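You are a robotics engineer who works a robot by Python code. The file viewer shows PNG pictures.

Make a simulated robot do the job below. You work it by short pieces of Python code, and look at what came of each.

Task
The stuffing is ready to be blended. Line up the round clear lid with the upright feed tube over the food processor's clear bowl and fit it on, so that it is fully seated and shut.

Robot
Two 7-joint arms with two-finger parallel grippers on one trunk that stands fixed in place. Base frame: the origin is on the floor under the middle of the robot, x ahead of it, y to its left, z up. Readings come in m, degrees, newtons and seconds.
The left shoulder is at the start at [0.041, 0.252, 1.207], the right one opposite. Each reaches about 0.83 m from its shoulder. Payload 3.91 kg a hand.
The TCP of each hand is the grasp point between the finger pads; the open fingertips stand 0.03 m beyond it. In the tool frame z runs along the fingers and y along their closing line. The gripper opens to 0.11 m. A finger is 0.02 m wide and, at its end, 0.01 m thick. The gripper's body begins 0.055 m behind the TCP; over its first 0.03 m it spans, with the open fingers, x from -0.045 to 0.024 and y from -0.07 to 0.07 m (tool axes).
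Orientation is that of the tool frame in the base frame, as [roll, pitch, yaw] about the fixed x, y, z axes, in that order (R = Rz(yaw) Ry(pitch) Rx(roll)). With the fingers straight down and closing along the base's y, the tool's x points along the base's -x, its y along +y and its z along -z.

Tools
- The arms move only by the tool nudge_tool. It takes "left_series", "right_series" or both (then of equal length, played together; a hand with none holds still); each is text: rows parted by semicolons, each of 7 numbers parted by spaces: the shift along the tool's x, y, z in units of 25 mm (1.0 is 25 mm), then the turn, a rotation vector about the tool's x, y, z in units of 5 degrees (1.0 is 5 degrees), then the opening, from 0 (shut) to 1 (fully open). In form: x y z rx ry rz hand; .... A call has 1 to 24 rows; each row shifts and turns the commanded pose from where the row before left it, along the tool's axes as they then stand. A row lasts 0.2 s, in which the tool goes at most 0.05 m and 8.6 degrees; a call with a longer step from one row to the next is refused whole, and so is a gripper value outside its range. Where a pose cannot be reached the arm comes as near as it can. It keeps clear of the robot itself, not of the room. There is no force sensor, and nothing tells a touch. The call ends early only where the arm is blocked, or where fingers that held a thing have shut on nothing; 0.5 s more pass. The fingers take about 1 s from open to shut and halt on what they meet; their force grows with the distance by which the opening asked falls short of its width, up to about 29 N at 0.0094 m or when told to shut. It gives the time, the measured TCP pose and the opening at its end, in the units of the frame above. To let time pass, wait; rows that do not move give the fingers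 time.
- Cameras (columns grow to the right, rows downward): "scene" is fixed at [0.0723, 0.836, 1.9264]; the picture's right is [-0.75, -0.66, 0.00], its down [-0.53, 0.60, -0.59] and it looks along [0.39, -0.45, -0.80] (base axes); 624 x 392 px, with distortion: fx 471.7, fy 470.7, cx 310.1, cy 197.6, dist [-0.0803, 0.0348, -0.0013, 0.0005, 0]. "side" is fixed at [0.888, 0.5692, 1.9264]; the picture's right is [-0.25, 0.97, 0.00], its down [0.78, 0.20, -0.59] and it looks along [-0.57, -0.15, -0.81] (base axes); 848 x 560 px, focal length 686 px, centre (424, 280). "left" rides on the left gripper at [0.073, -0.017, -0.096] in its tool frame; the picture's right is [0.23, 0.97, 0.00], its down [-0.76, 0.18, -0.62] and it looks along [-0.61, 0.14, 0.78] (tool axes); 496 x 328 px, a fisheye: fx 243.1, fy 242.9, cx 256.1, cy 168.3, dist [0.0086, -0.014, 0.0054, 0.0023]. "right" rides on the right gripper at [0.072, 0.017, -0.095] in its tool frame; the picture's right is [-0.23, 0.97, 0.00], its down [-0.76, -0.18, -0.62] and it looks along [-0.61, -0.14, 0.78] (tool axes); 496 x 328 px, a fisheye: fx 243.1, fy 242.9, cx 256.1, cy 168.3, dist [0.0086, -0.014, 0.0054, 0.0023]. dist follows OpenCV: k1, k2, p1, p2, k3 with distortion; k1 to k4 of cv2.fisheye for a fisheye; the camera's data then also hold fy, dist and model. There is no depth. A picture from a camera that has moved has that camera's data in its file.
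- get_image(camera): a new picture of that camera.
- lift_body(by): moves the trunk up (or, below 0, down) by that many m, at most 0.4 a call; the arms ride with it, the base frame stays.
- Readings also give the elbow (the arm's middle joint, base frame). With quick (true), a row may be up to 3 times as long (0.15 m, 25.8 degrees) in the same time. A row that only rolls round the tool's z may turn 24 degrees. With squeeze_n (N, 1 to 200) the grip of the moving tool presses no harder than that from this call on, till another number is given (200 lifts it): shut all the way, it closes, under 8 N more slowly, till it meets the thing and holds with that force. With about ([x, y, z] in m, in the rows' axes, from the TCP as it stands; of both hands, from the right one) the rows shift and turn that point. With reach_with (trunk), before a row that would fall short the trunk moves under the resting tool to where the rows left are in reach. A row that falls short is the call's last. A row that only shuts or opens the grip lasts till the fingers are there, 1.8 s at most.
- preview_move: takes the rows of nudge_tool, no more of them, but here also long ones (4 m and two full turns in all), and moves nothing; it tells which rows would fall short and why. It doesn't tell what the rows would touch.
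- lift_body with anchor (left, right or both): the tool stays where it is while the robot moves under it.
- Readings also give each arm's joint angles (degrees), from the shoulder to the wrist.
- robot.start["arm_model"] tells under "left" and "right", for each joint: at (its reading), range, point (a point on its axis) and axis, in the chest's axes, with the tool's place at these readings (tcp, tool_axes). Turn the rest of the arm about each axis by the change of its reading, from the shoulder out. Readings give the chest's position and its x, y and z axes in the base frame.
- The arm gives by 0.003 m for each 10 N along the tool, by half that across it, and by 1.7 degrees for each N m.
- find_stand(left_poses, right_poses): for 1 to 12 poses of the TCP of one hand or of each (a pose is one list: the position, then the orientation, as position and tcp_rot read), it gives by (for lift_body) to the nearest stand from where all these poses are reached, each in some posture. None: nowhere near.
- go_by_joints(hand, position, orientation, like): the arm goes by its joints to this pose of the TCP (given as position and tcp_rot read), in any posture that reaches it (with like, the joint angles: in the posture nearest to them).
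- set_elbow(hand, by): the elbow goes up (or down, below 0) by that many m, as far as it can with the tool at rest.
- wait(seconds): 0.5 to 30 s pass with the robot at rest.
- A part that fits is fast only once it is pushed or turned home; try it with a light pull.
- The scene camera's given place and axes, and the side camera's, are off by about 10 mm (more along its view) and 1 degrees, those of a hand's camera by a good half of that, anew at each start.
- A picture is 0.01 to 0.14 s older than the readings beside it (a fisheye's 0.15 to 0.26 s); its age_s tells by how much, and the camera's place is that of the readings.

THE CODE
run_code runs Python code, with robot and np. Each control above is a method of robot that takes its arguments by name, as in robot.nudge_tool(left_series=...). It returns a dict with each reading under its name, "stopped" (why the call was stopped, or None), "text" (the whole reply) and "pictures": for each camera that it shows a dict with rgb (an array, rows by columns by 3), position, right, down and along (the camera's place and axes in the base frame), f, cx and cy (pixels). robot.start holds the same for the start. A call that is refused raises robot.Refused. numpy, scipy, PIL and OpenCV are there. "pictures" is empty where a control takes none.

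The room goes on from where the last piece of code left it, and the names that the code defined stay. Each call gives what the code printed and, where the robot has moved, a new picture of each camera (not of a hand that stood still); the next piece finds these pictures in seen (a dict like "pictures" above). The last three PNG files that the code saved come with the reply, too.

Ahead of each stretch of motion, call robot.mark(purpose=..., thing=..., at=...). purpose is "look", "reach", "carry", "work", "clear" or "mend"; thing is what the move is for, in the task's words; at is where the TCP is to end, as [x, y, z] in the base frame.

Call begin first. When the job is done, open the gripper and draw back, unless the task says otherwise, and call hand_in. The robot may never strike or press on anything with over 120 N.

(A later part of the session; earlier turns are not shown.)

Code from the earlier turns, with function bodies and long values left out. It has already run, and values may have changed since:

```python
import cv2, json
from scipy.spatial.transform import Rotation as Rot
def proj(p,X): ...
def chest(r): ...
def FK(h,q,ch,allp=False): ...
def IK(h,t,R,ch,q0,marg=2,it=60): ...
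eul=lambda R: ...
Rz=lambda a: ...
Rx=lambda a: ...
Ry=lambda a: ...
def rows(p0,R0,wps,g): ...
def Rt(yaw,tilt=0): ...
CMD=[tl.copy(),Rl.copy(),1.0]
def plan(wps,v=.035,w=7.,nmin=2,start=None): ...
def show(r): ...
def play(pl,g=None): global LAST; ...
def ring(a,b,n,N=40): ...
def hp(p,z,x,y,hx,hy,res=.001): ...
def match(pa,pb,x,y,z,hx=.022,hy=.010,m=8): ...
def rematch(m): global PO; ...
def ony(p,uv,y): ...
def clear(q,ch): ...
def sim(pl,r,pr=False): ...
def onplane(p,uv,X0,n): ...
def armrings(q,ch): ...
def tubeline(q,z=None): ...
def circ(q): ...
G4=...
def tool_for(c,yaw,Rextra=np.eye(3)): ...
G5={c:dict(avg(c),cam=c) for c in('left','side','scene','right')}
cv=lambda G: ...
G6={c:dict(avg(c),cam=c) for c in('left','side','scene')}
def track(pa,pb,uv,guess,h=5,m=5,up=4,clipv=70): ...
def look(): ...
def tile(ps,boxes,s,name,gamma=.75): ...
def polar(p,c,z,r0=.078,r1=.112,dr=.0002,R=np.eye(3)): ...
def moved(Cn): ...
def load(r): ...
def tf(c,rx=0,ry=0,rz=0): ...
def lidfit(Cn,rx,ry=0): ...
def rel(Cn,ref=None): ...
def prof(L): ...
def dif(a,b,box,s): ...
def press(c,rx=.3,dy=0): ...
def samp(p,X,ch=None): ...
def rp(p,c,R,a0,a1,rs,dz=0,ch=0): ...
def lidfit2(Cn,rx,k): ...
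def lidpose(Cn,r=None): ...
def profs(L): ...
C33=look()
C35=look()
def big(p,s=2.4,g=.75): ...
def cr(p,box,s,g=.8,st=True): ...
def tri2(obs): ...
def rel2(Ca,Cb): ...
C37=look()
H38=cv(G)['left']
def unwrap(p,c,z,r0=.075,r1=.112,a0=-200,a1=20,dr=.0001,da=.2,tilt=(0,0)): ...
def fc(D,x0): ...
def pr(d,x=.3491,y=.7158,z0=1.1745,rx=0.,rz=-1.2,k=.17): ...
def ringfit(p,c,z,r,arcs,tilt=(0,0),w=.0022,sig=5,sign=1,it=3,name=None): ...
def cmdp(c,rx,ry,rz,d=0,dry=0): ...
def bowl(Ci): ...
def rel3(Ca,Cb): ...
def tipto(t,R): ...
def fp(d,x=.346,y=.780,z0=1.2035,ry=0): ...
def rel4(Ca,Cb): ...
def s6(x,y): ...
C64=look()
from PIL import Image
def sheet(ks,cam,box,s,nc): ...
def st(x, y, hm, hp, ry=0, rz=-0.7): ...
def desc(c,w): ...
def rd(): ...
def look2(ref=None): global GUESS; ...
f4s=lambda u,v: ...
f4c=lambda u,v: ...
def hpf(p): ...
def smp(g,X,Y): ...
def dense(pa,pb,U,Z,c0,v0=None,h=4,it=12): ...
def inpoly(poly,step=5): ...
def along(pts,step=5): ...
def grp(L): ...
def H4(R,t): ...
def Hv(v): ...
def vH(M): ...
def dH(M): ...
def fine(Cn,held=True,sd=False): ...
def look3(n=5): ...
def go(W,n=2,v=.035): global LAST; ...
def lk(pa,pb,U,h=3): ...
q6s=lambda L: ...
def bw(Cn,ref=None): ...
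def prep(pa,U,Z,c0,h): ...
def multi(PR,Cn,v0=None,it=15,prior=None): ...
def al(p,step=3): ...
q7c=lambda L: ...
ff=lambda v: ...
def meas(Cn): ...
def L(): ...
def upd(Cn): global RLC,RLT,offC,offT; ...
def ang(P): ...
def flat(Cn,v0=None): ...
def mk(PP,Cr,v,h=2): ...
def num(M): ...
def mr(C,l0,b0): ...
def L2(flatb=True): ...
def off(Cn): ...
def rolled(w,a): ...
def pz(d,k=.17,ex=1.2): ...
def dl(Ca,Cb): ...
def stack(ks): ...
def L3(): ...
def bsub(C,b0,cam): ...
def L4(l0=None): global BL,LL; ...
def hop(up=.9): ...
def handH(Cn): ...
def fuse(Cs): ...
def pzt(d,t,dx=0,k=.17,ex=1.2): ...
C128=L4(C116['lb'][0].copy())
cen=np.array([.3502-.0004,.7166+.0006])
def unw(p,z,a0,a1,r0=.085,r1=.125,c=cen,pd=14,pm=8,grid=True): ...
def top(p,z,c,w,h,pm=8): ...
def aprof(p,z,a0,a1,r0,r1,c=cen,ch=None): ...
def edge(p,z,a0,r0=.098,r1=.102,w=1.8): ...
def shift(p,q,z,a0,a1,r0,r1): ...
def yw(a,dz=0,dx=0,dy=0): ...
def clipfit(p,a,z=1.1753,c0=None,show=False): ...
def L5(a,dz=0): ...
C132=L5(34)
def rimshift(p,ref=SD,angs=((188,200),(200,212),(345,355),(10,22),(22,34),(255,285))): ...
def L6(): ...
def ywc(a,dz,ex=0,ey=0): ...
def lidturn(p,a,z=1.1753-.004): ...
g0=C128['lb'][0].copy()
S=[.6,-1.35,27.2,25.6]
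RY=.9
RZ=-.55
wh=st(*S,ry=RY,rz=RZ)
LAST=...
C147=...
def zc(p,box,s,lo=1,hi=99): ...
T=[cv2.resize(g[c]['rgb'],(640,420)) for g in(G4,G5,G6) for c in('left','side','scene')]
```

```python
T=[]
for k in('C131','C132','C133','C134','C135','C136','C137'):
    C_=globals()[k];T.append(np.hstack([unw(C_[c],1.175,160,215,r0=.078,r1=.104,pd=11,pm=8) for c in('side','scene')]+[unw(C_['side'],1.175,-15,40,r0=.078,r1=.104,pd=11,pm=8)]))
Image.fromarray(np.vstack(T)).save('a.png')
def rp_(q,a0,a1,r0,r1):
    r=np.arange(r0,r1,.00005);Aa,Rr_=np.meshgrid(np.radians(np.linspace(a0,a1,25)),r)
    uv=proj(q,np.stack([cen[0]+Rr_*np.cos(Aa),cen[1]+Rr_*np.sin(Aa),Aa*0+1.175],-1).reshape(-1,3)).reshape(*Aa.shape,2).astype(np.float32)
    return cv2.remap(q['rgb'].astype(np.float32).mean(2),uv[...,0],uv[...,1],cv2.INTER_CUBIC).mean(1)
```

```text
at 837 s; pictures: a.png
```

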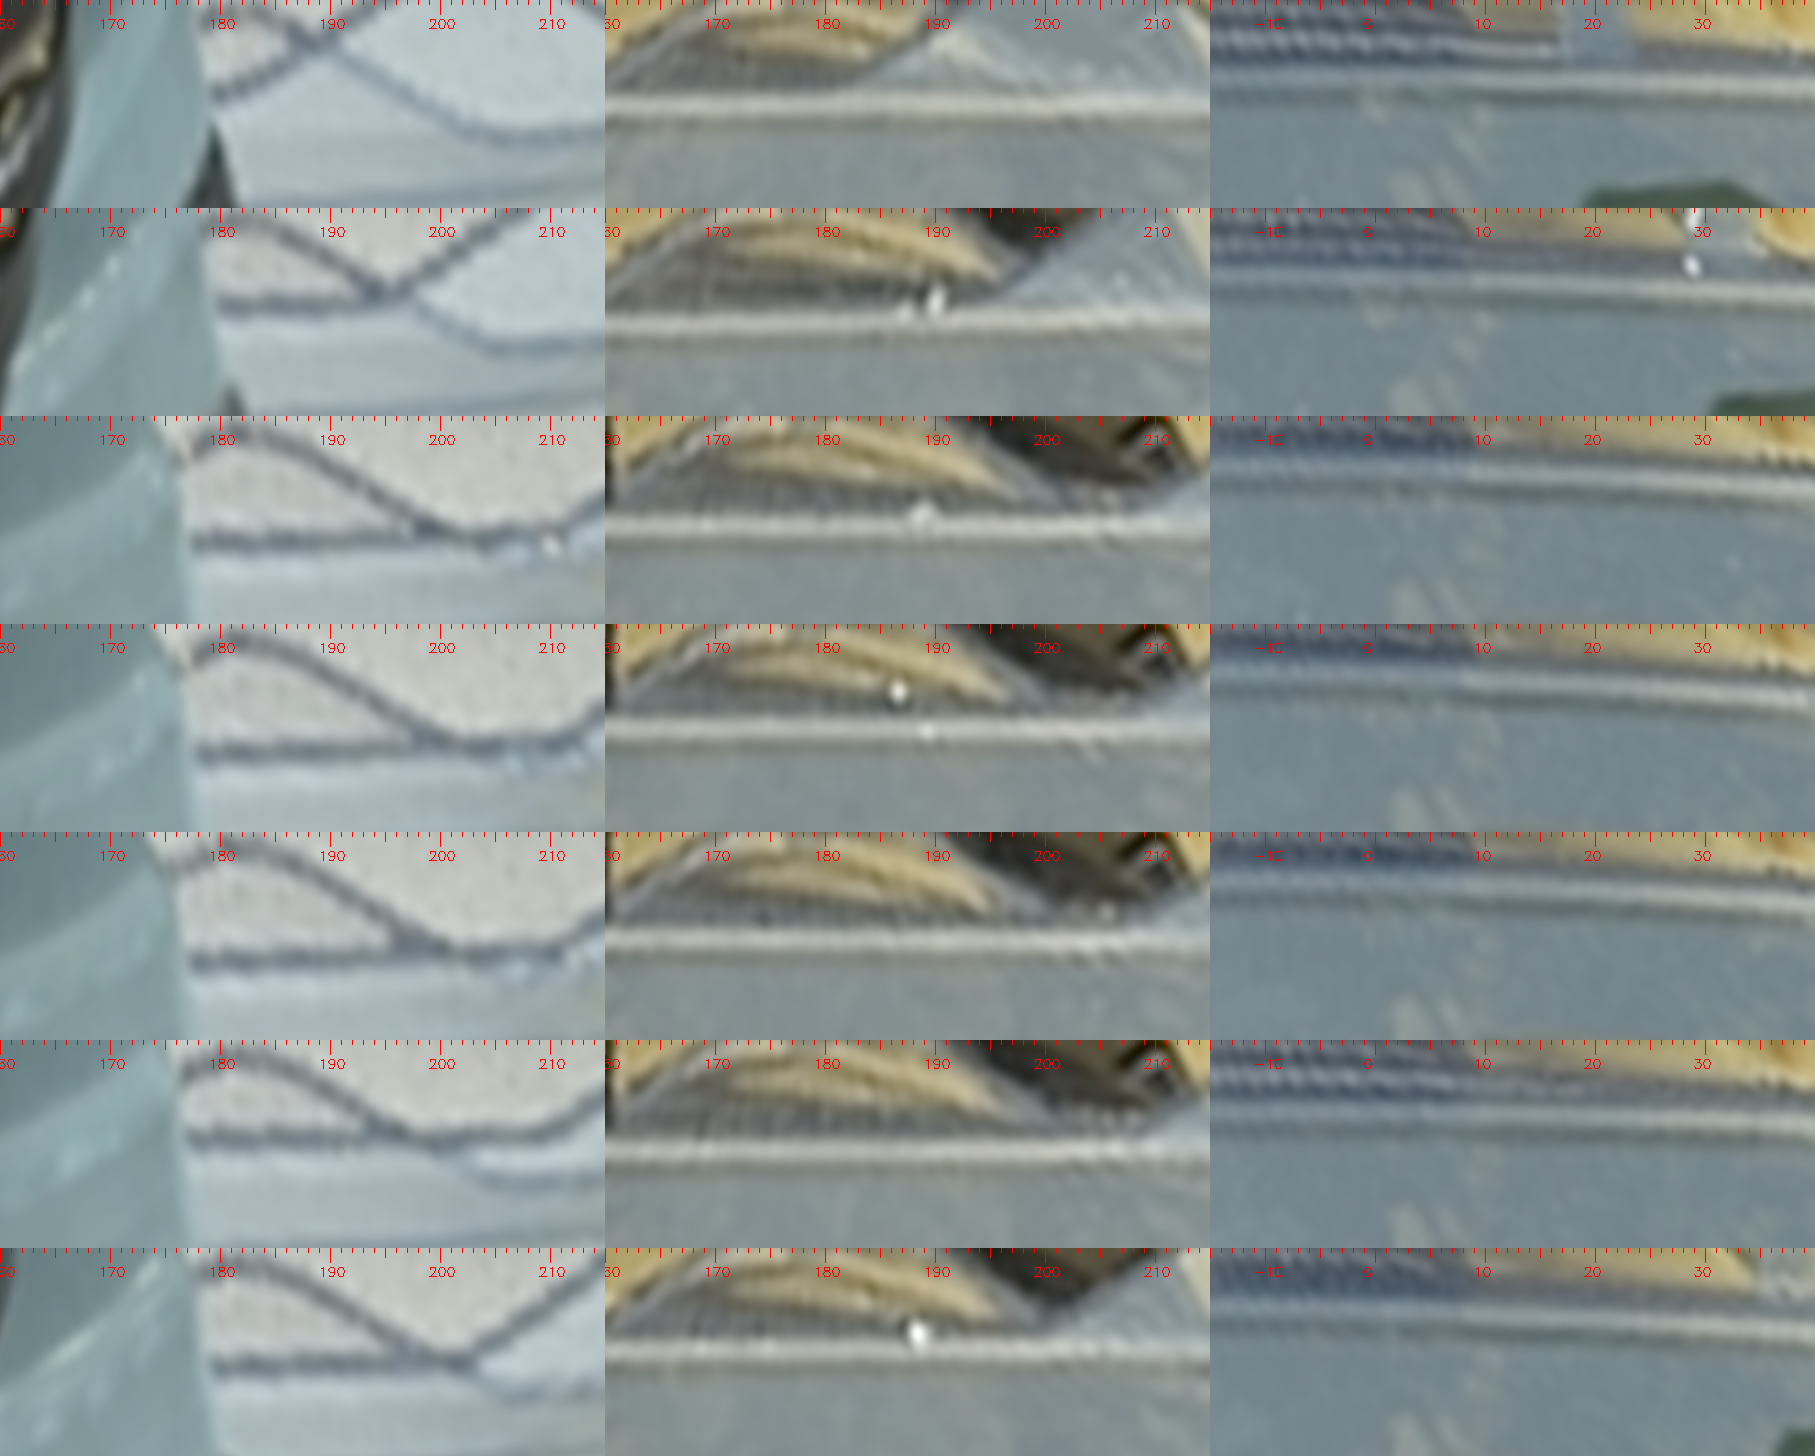

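```python
def rs(p,q,a0,a1,r0,r1):
    cc=cv2.matchTemplate(rp_(q,a0,a1,r0-.006,r1+.006)[None],rp_(p,a0,a1,r0,r1)[None],cv2.TM_CCOEFF_NORMED)[0];return cc.argmax()*.05-6,cc.max()
def solve(Cn,ref,items):
    A=[];b=[]
    for c,a0,a1,r0,r1 in items:
        s,q=rs(ref[c],Cn[c],a0,a1,r0,r1)
        if q<.8:continue
        a=np.radians((a0+a1)/2);u=np.array([np.cos(a),np.sin(a)]);P=cen+.09*u;pc=Cn[c]['position'];k=-(u@(pc[:2]-P))/(pc[2]-1.175)
        A.append([u[0],u[1],k,k*u[0]]);b.append(s)
    A=np.array(A);b=np.array(b);v=np.linalg.lstsq(np.vstack([A,[0,0,0,.05]]),np.r_[b,0],rcond=None)[0];return v.round(2),len(b),(A@v-b).std().round(2)
I=[('scene',a,a+8,.085,.094) for a in(165,173,180)]+[('side',a,a+8,.089,.098) for a in(-14,-6,10,18)]+[('side',a,a+5,.088,.096) for a in(181,186)]+[('side',a,a+8,.086,.096) for a in(258,266)]
for k in('C128','C131','C133','C134','C135','C136','C137','C138','C140'):
    it=[i for i in I if not(k in('C128','C131') and i[0]=='side' and 180<i[1]<190)]
    print(k,*solve(globals()[k],C132,it))
# dark rim at 205-235 deg against the aligned standing view, where both are free of the spout cover
I2=[('scene',a,a+8,.085,.094) for a in(165,173,181,195)]+[('side',a,a+8,.089,.098) for a in(-16,8,16,24)]+[('side',a,a+8,.084,.094) for a in(258,266)]+[('side',205,209,.091,.098)]
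for k in('C133','C134','C135','C136','C144','C147'): print('vs C128',k,*solve(globals()[k],C128,I2))
```

```text
C128 [ 2.79 -0.19  8.79 -1.56] 8 0.11
C131 [-0.64  0.58 -0.89  1.51] 9 0.12
C133 [ 0.47  0.63 -3.39  0.39] 11 0.07
C134 [-0.03  0.45 -4.42  0.34] 11 0.12
C135 [ 0.25  0.91 -4.07  0.22] 11 0.09
C136 [-0.33  0.92 -0.27  0.2 ] 11 0.08
C137 [-0.61  0.24 -3.26  0.53] 11 0.07
C138 [-0.02 -0.14 -3.15  0.48] 11 0.1
C140 [-0.5  -0.66 -3.3   0.58] 11 0.09
vs C128 C133 [ 1.68  0.07 -3.44  0.16] 11 0.17
vs C128 C134 [ 1.23 -0.13 -4.51  0.22] 11 0.19
vs C128 C135 [ 1.44  0.34 -4.06 -0.12] 11 0.16
vs C128 C136 [ 0.89  0.43 -0.07 -0.01] 11 0.1
vs C128 C144 [ 0.62 -0.52 -0.12  2.37] 11 0.97
vs C128 C147 [0.59 0.65 0.35 1.79] 10 1.26
at 837 s; pictures: none, as the robot has not moved
```

```python
RP=st(0,0,0,0,ry=0,rz=-.6)[1]
RP=Rot.from_euler('xyz',[180,0,90],degrees=True).as_matrix()
PT=np.array([.3495,.7785,1.198])
def pp(d,P=None):
    P=PT if P is None else P;k=max(d,0);return (P+np.array([.08*k,.26*k,-d])*1e-3,RP)
up=(np.array([.394,.722,1.282]),RP);ov=(np.array([.352,.776,1.276]),RP)
pl=plan([up,ov,pp(-6)],v=.03)
gs=[.7 if p[0][1]<.724 and p[0][2]<1.278 else None for p in pl];n=sum(g is None for g in gs);i0=len(pl)-n
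gs=gs[:i0]+list(np.clip(np.linspace(.7,-.15,n+1)[1:],0,1))
for p,g in zip(pl,gs):print(p[0].round(3),round(g,2))
print(robot.preview_move(left_series=rows(CMD[0],CMD[1],pl+[pp(25)],gs+[0]))['text'])
```

```text
[0.395 0.718 1.245] 0.7
[0.395 0.719 1.269] 0.7
[0.393 0.723 1.282] 0.58
[0.376 0.746 1.281] 0.46
[0.355 0.772 1.278] 0.34
[0.351 0.777 1.269] 0.21
[0.35  0.778 1.243] 0.09
[0.35  0.778 1.218] 0.0
[0.35  0.778 1.204] 0.0
left hand would fall short: row 3, 4, 5 (row 3: the arm is stretched; short by 0.004 m and 0.0 degrees; another posture of the arm reaches the last pose; with reach_with the robot looks for a place from which the rows are in reach)
at 837 s; pictures: scene, side
```

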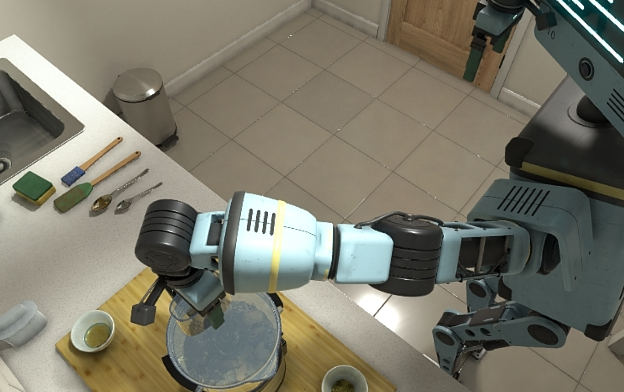

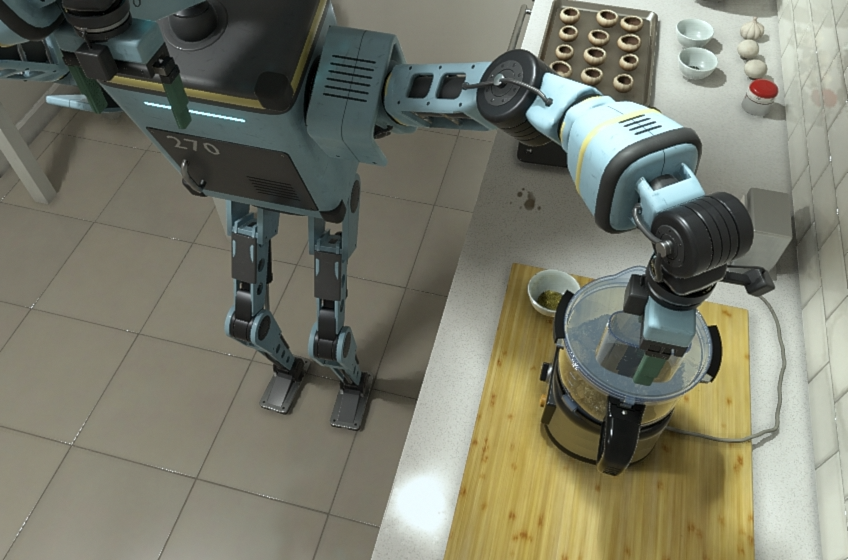

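```python
print(LAST['time'], CMD[0], CMD[2])
def topg(p,z):
    im=top(p,z,np.array([.385,.717]),.06,.085,5)
    for x in np.arange(.33,.445,.01):
        u=int(round((x-.325)*5000));cv2.line(im,(u,0),(u,10),(255,0,0),1);cv2.putText(im,'%d'%round(x*1e3),(u-14,24),0,.4,(255,0,0),1)
    for y in np.arange(.64,.80,.01):
        v=int(round((.802-y)*5000));cv2.line(im,(0,v),(10,v),(255,0,0),1);cv2.putText(im,'%d'%round(y*1e3),(12,v+4),0,.4,(255,0,0),1)
    return im
Image.fromarray(np.hstack([topg(C147['left'],1.241),topg(C147['side'],1.241),topg(C64['side'],1.241)])).save('a.png')
```

```text
836.6 [0.3955 0.7179 1.2307] 0.7
at 837 s; pictures: a.png
```

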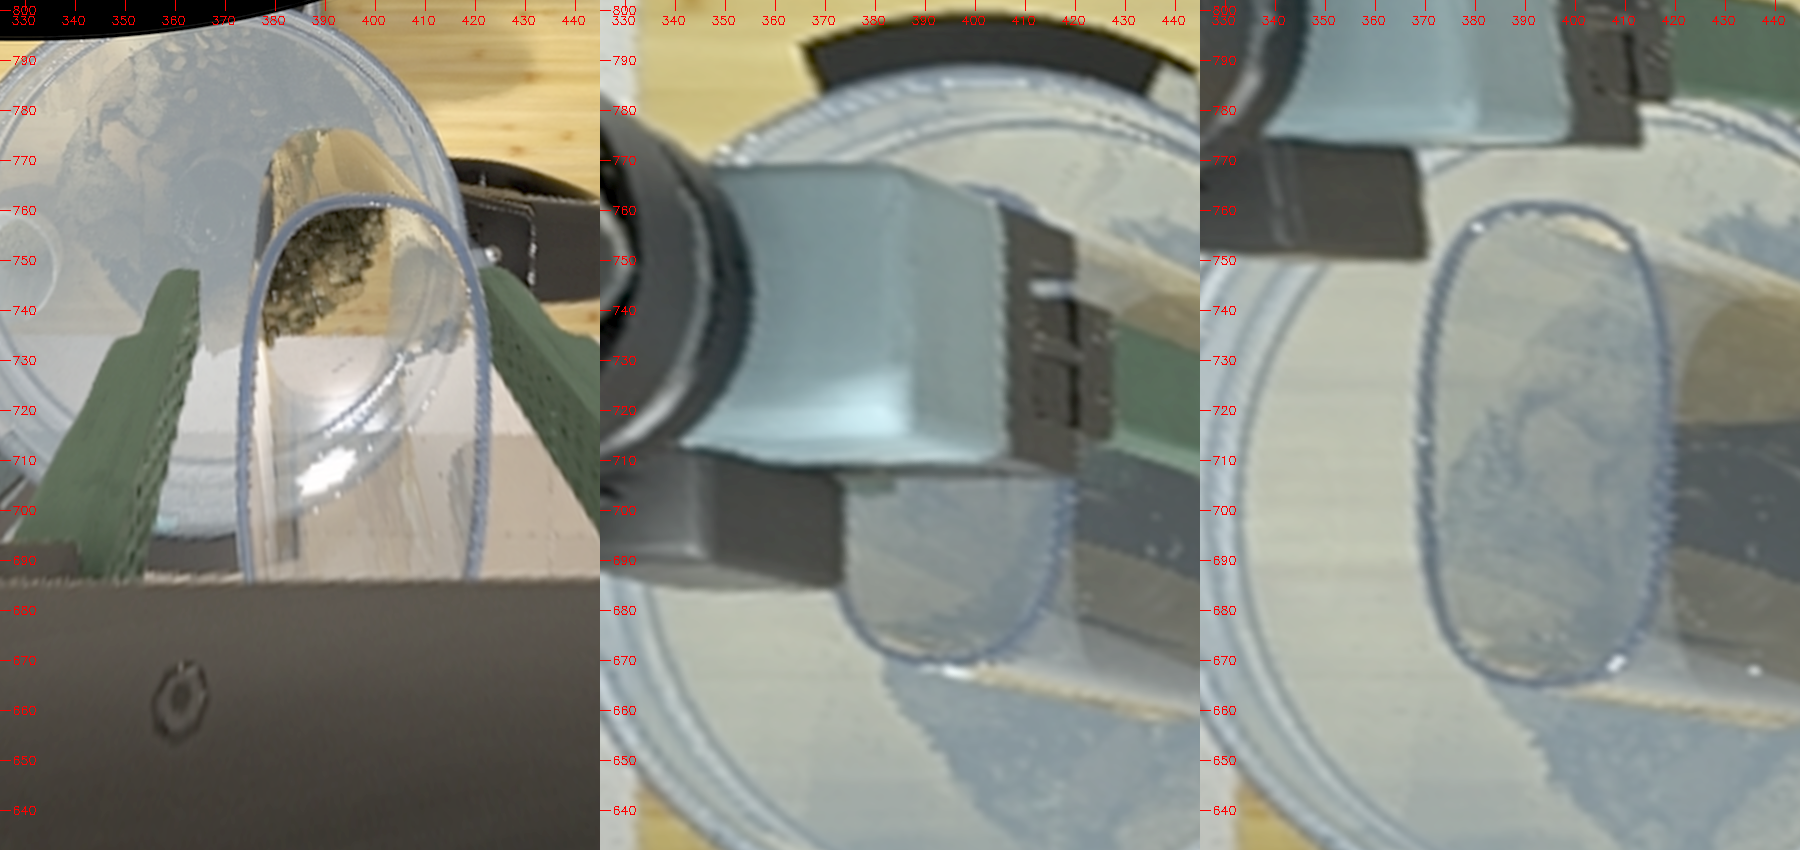

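```python
Q=[(.392,.726,1.226,.9),(.382,.745,1.219,1),(.373,.768,1.213,1),(.369,.785,1.211,1),(.358,.787,1.211,.8),(.350,.787,1.211,.55),(.3495,.787,1.210,.3),(.3495,.786,1.208,.05),(.3495,.783,1.206,0),(.3495,.7785,1.204,0)]
pl=[(np.array(q[:3]),RP) for q in Q];gs=[q[3] for q in Q]
tx=robot.preview_move(left_series=rows(CMD[0],CMD[1],pl+[pp(25)],gs+[0]))['text'];print(tx)
if 'every row is in reach' in tx:
    robot.mark(purpose="reach",thing="round clear lid",at=[float(v) for v in pl[-1][0]])
    r=robot.nudge_tool(left_series=rows(CMD[0],CMD[1],pl,gs));LAST=r;CMD[:]=[pl[-1][0].copy(),RP.copy(),0.]
    print(r['time'],r['stopped'],r['left_gripper_width'],r['left_position'],r['left_tcp_rot'],'short' in r['text'])
    C148=L4(C147['lb'][0].copy())
```

```text
left hand would fall short: row 4 (row 4: the arm is stretched; short by 0.019 m and 0.0 degrees; another posture of the arm reaches the last pose; with reach_with the robot looks for a place from which the rows are in reach)
at 837 s; pictures: scene, side
```

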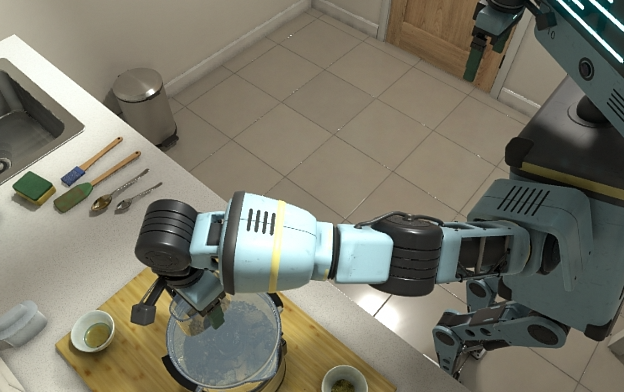

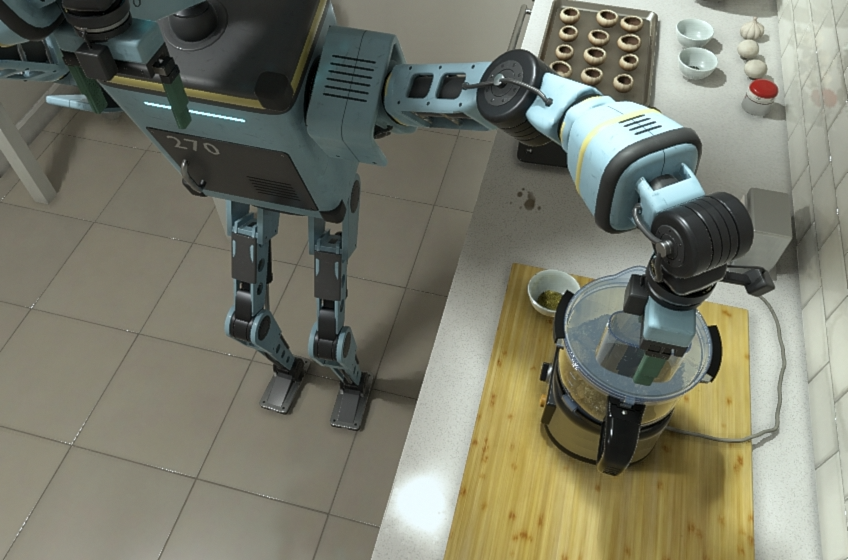

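```python
Q=[(.393,.726,1.227,.9,1),(.385,.746,1.223,1,4),(.377,.771,1.220,1,7),(.371,.790,1.219,1,8),(.358,.792,1.218,.8,7),(.350,.791,1.216,.55,5),(.3495,.789,1.213,.3,3),(.3495,.786,1.209,.05,1.5),(.3495,.782,1.206,0,.5),(.3495,.7785,1.204,0,0)]
pl=[(np.array(q[:3]),Rx(q[4])@Ry(-.4*q[4])@RP) for q in Q];gs=[q[3] for q in Q]
tx=robot.preview_move(left_series=rows(CMD[0],CMD[1],pl+[pp(25)],gs+[0]))['text'];print(tx)
if 'every row is in reach' in tx:
    robot.mark(purpose="reach",thing="round clear lid",at=[float(v) for v in pl[-1][0]])
    r=robot.nudge_tool(left_series=rows(CMD[0],CMD[1],pl,gs));LAST=r;CMD[:]=[pl[-1][0].copy(),RP.copy(),0.]
    print(r['time'],r['stopped'],r['left_gripper_width'],r['left_position'],r['left_tcp_rot'],'short' in r['text'])
    C148=L4(C147['lb'][0].copy())
```

```text
every row is in reach
839.4 None 0.0001 [0.3496, 0.7782, 1.2046] [179.8, 0.0, 90.1] False
 room [ 0.26  0.06 -0.67 -4.62  0.37 -0.31] 
 OFF centre [ 0.08  0.32  0.18 -4.62  0.07 -0.57] bowl [ 0.47 -0.7  -0.23] free [ 0.39 -0.66 -0.19 -0.1   0.17 -0.18]
at 840 s; pictures: scene, left, side, a.png
```

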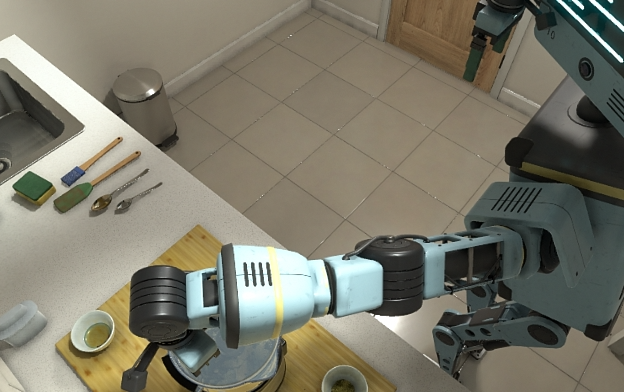

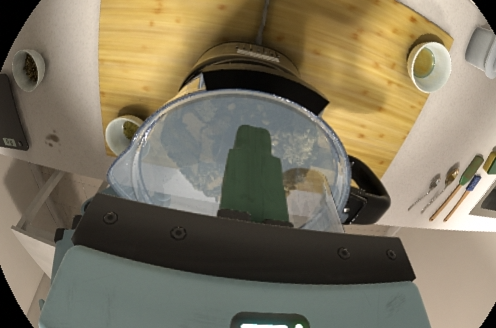

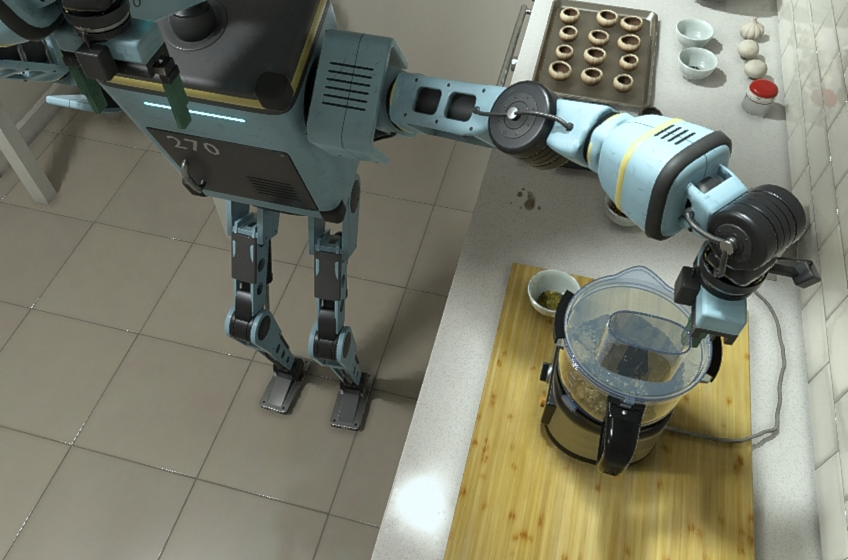

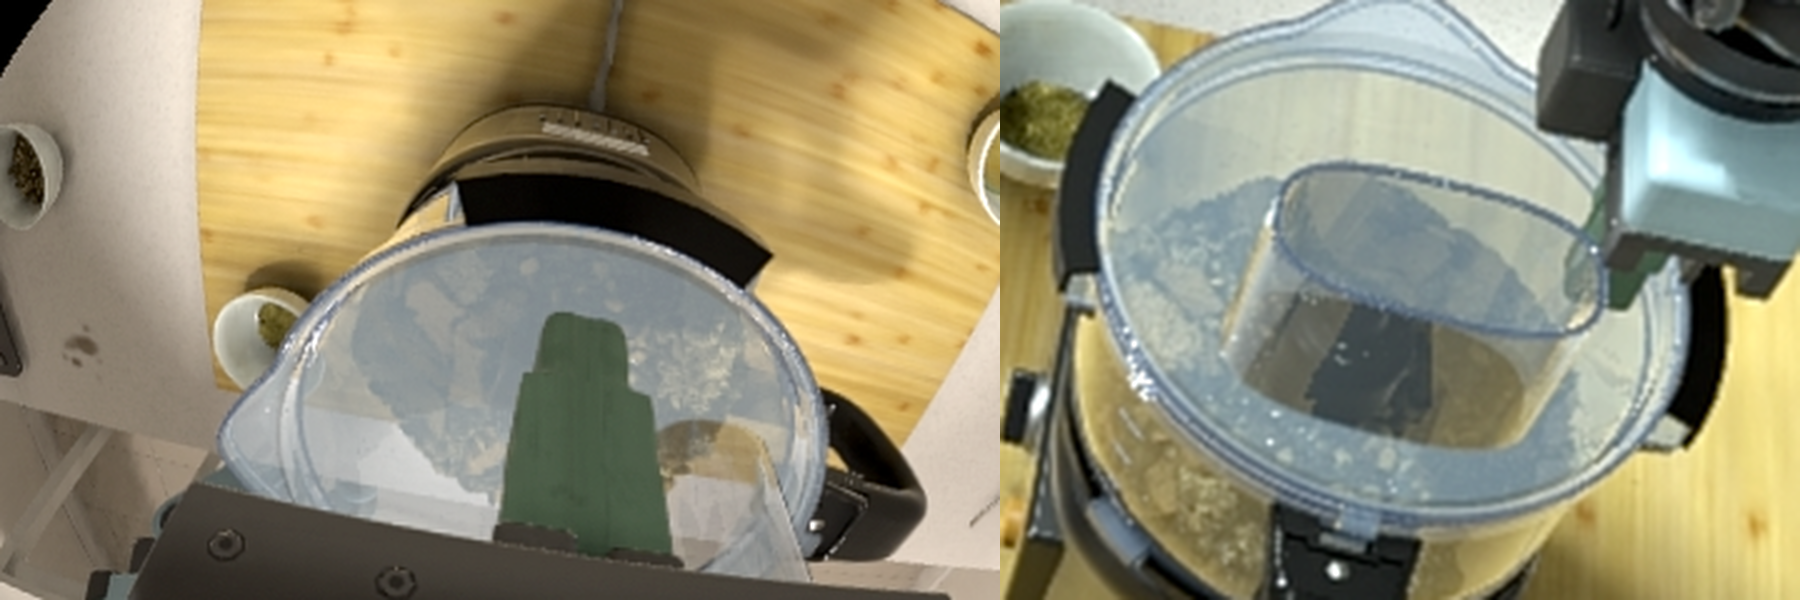

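```python
print(LAST['time'], CMD[0], CMD[2])
w=pp(14)
robot.mark(purpose="work",thing="round clear lid",at=[float(v) for v in PT])
go([pp(0),w],3)
print(LAST['left_position'],LAST['left_tcp_rot'],'force ~%.0f N'%((LAST['left_position'][2]-CMD[0][2])/.0003))
C149=L4(C148['lb'][0].copy());bw(C149,C148)
```

```text
839.4 [0.3495 0.7785 1.204 ] 0.0
841.3 None 0.0001 [0.0209, -0.0026, 1.2129] 
[0.3482, 0.7791, 1.1985] [179.4, -0.3, 90.0] force ~48 N
 room [ 0.33  0.03 -0.54 -6.33  0.41 -0.33] 
 OFF centre [ 0.08  0.32  0.31 -6.33  0.11 -0.57] bowl [ 0.55 -0.72 -0.27] free [ 0.43 -0.67 -0.23 -0.14  0.15 -0.2 ]
 side px {'handle': [-0.12, 0.04], 'hend': [-0.02, -0.03], 'ledge-': [-0.14, 0.03], 'ledge+': [-0.08, 0.17], 'lock': [-0.03, 0.01], 'base': [-0.01, 0.01], 'fixed': [0.0, -0.07]}
at 845 s; pictures: scene, left, side, a.png
```

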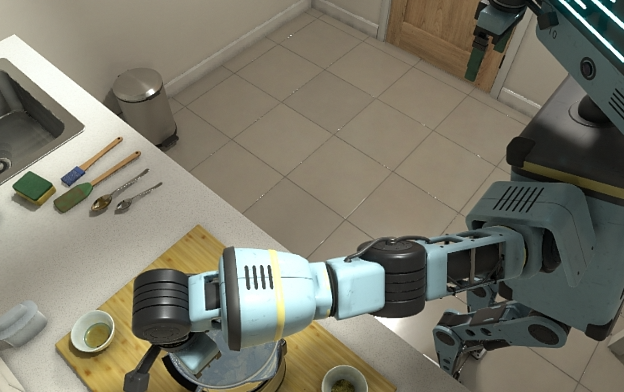

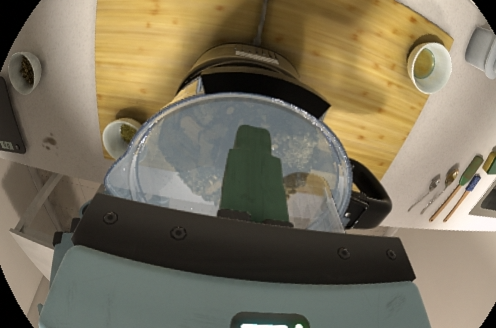

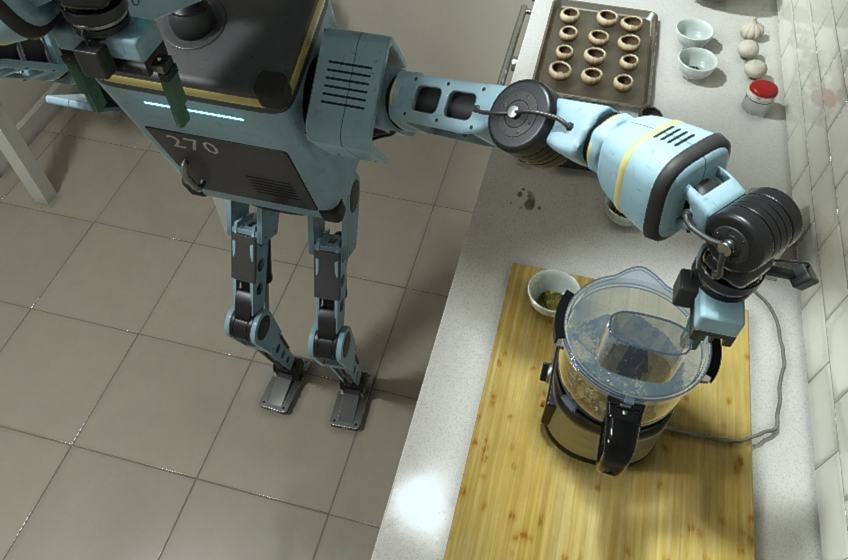

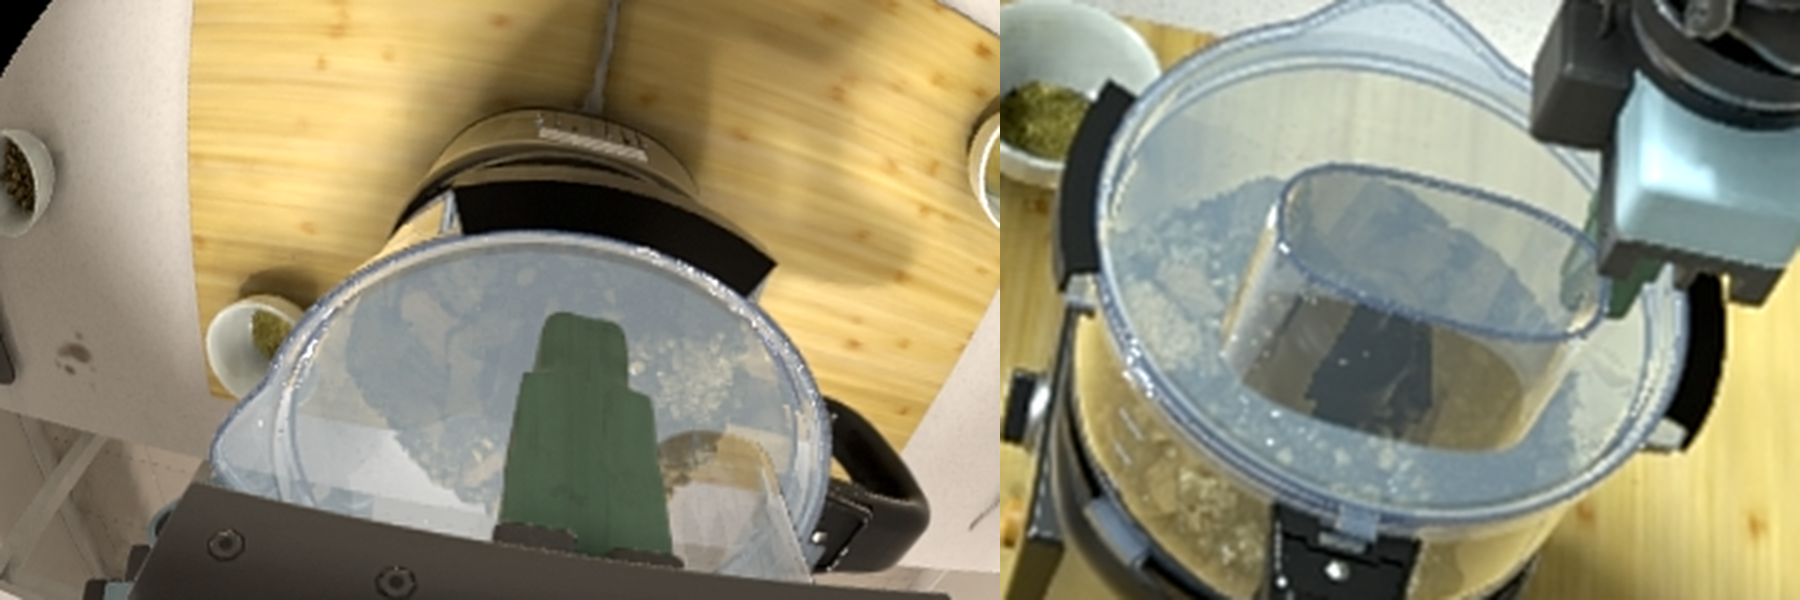

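```python
go([pp(20.5)],3)
print(LAST['left_position'],LAST['left_tcp_rot'],'force <~%.0f N'%((LAST['left_position'][2]-CMD[0][2])/.0003))
C150=L4(C149['lb'][0].copy());bw(C150,C148)
```

```text
848.3 None 0.0001 [0.0183, -0.0037, 1.2143] 
[0.3482, 0.7789, 1.1984] [179.2, -0.4, 89.9] force <~70 N
 room [ 0.32 -0.04 -0.58 -6.22  0.42 -0.36] 
 OFF centre [-0.03  0.3   0.27 -6.22  0.11 -0.54] bowl [ 0.64 -0.79 -0.32] free [ 0.63 -0.77  0.01 -0.14  0.17 -0.26]
 side px {'handle': [-0.01, 0.09], 'hend': [-0.21, 0.07], 'ledge-': [-0.31, 0.03], 'ledge+': [-0.22, 0.21], 'lock': [-0.05, 0.01], 'base': [-0.01, -0.01], 'fixed': [0.01, -0.07]}
at 848 s; pictures: scene, side, a.png
```

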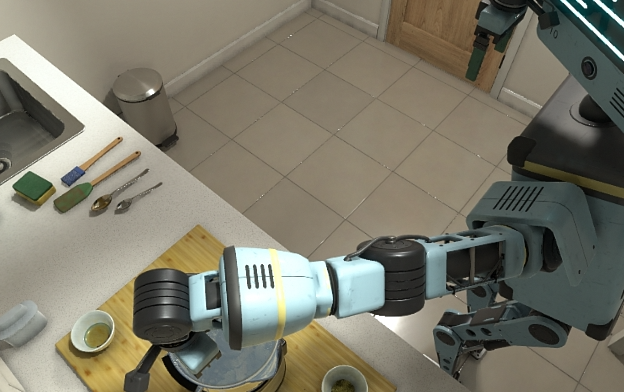

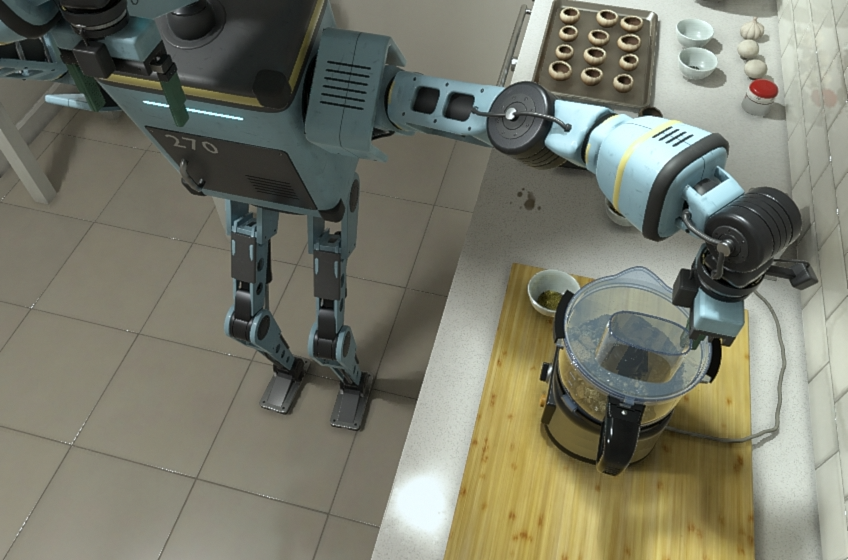

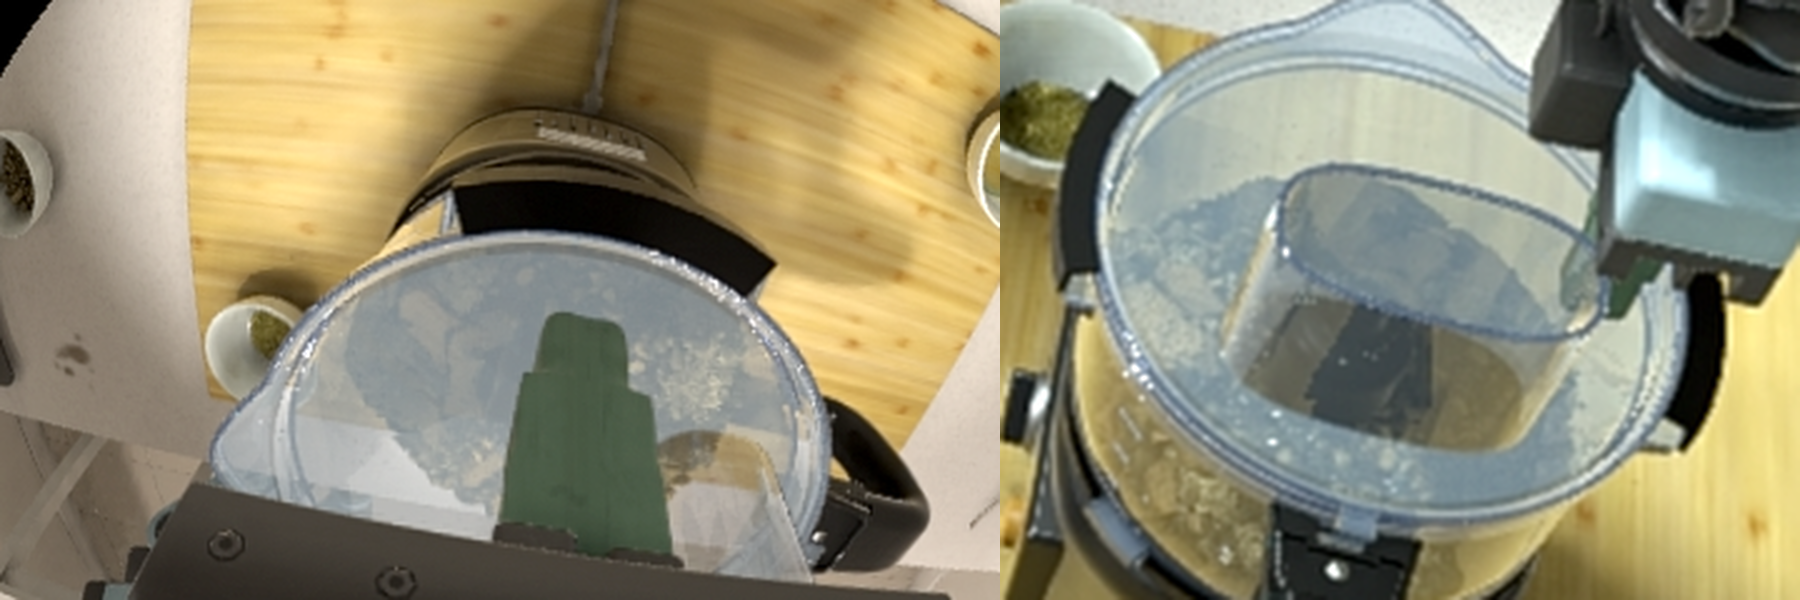

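```python
go([pp(2.)],4)
print(LAST['left_position'],LAST['left_tcp_rot'],'force <~%.0f N'%((LAST['left_position'][2]-CMD[0][2])/.0003))
C151=L4(C149['lb'][0].copy());bw(C151,C148)
go([pp(-8)],2)
C152=L4(C148['lb'][0].copy());bw(C152,C148)
```

```text
849.5 None 0.0001 [0.0211, -0.0, 1.2125] 
[0.3484, 0.779, 1.1987] [179.6, 0.0, 90.0] force <~9 N
 room [ 0.26 -0.12 -0.65 -6.09  0.45 -0.39] 
 OFF centre [-0.03  0.27  0.2  -6.09  0.15 -0.58] bowl [ 0.58 -0.84 -0.32] free [ 0.56 -0.84 -0.06 -0.11  0.19 -0.24]
 side px {'handle': [-0.06, 0.12], 'hend': [-0.23, -0.06], 'ledge-': [-0.36, 0.02], 'ledge+': [-0.2, 0.19], 'lock': [-0.06, 0.08], 'base': [-0.01, -0.01], 'fixed': [-0.0, -0.04]}
850.7 None 0.0001 [0.0212, -0.0, 1.2127] 
 room [ 0.32 -0.14 -0.76 -4.77  0.28 -0.48] 
 OFF centre [ 0.02  0.26  0.09 -4.77 -0.02 -0.66] bowl [ 0.59 -0.84 -0.32] free [ 0.57 -0.82 -0.08 -0.11  0.18 -0.25]
 side px {'handle': [-0.11, 0.11], 'hend': [-0.23, -0.01], 'ledge-': [-0.31, 0.02], 'ledge+': [-0.14, 0.14], 'lock': [-0.01, 0.06], 'base': [-0.03, -0.01], 'fixed': [-0.01, 0.02]}
at 851 s; pictures: scene, right, left, side, a.png
```

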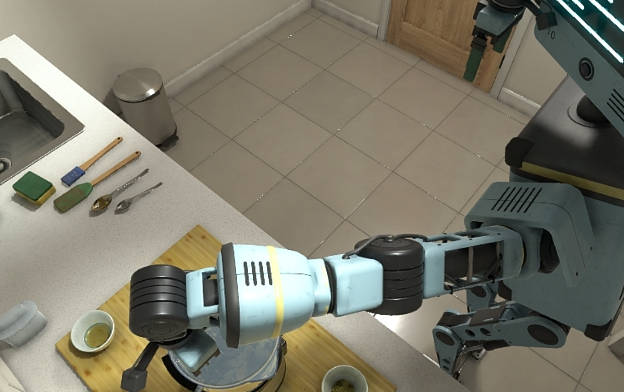

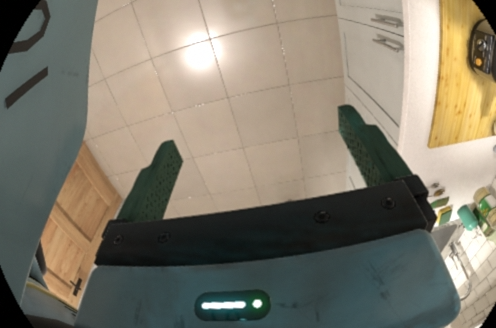

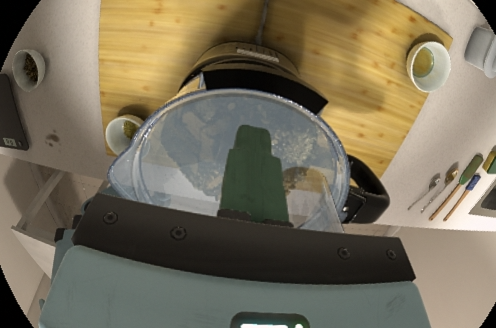

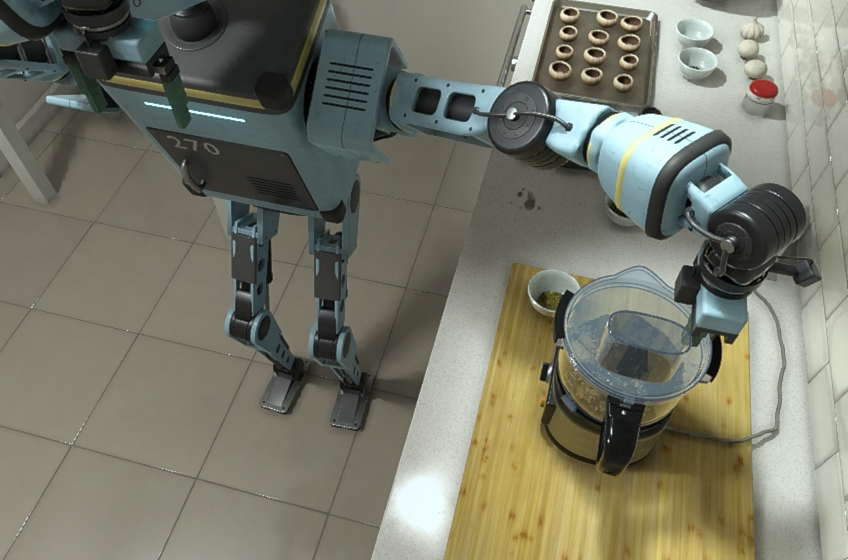

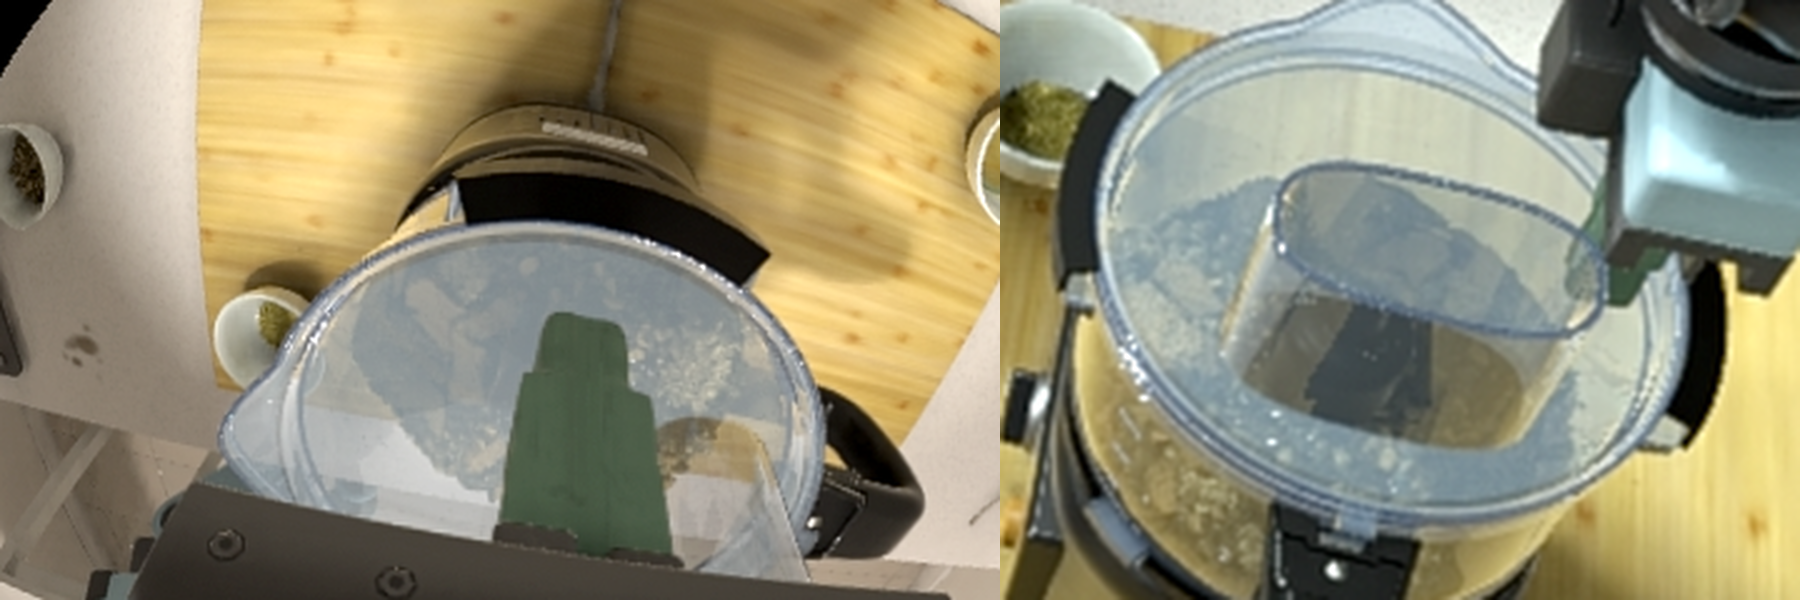

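```python
print(LAST['time'], CMD[0], CMD[2])
w1=st(.75,-.9,-.4,-4.9,ry=.45,rz=-.75)
print(w1[0])
Q=[(.3495,.783,1.209,.1,.7),(.3495,.787,1.212,.35,2.5),(.350,.791,1.216,.6,5),(.358,.792,1.218,.85,7),(.371,.790,1.219,1,8),(.375,.783,1.220,1,8),(.379,.768,1.220,1,6.5),(.388,.745,1.217,1,3),(.395,.727,1.211,.9,0)]
pl=[(np.array(q[:3]),Rx(q[4])@Ry(-.4*q[4])@RP) for q in Q]+[(w1[0]+[0,.001,.002],w1[1]),w1];gs=[q[3] for q in Q]+[.72,.58]
tx=robot.preview_move(left_series=rows(CMD[0],CMD[1],pl,gs))['text'];print(tx)
if 'every row is in reach' in tx and abs(CMD[0][1]-.7785)<.002:
    robot.mark(purpose="reach",thing="feed tube of the round clear lid",at=[float(v) for v in w1[0]])
    r=robot.nudge_tool(left_series=rows(CMD[0],CMD[1],pl,gs));LAST=r;CMD[:]=[w1[0].copy(),w1[1].copy(),.58]
    print(r['time'],r['stopped'],r['left_gripper_width'],r['left_position'],r['left_tcp_rot'],'short' in r['text'])
    C153=L4(C147['lb'][0].copy())
```

```text
850.7 [0.3495 0.7785 1.206 ] 0.0
[0.3954 0.7188 1.202 ]
every row is in reach
853.2 None 0.0641 [0.3947, 0.7214, 1.2024] [-179.9, 0.3, 90.2] False
 room [ 0.21 -0.02 -0.86 -4.41  0.29 -0.44] 
 OFF centre [-0.08  0.39 -0.01 -4.41 -0.02 -0.62] bowl [ 0.59 -0.85 -0.32] free [ 0.59 -0.88 -0.14 -0.02  0.16 -0.27]
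at 853 s; pictures: scene, left, side, a.png
```

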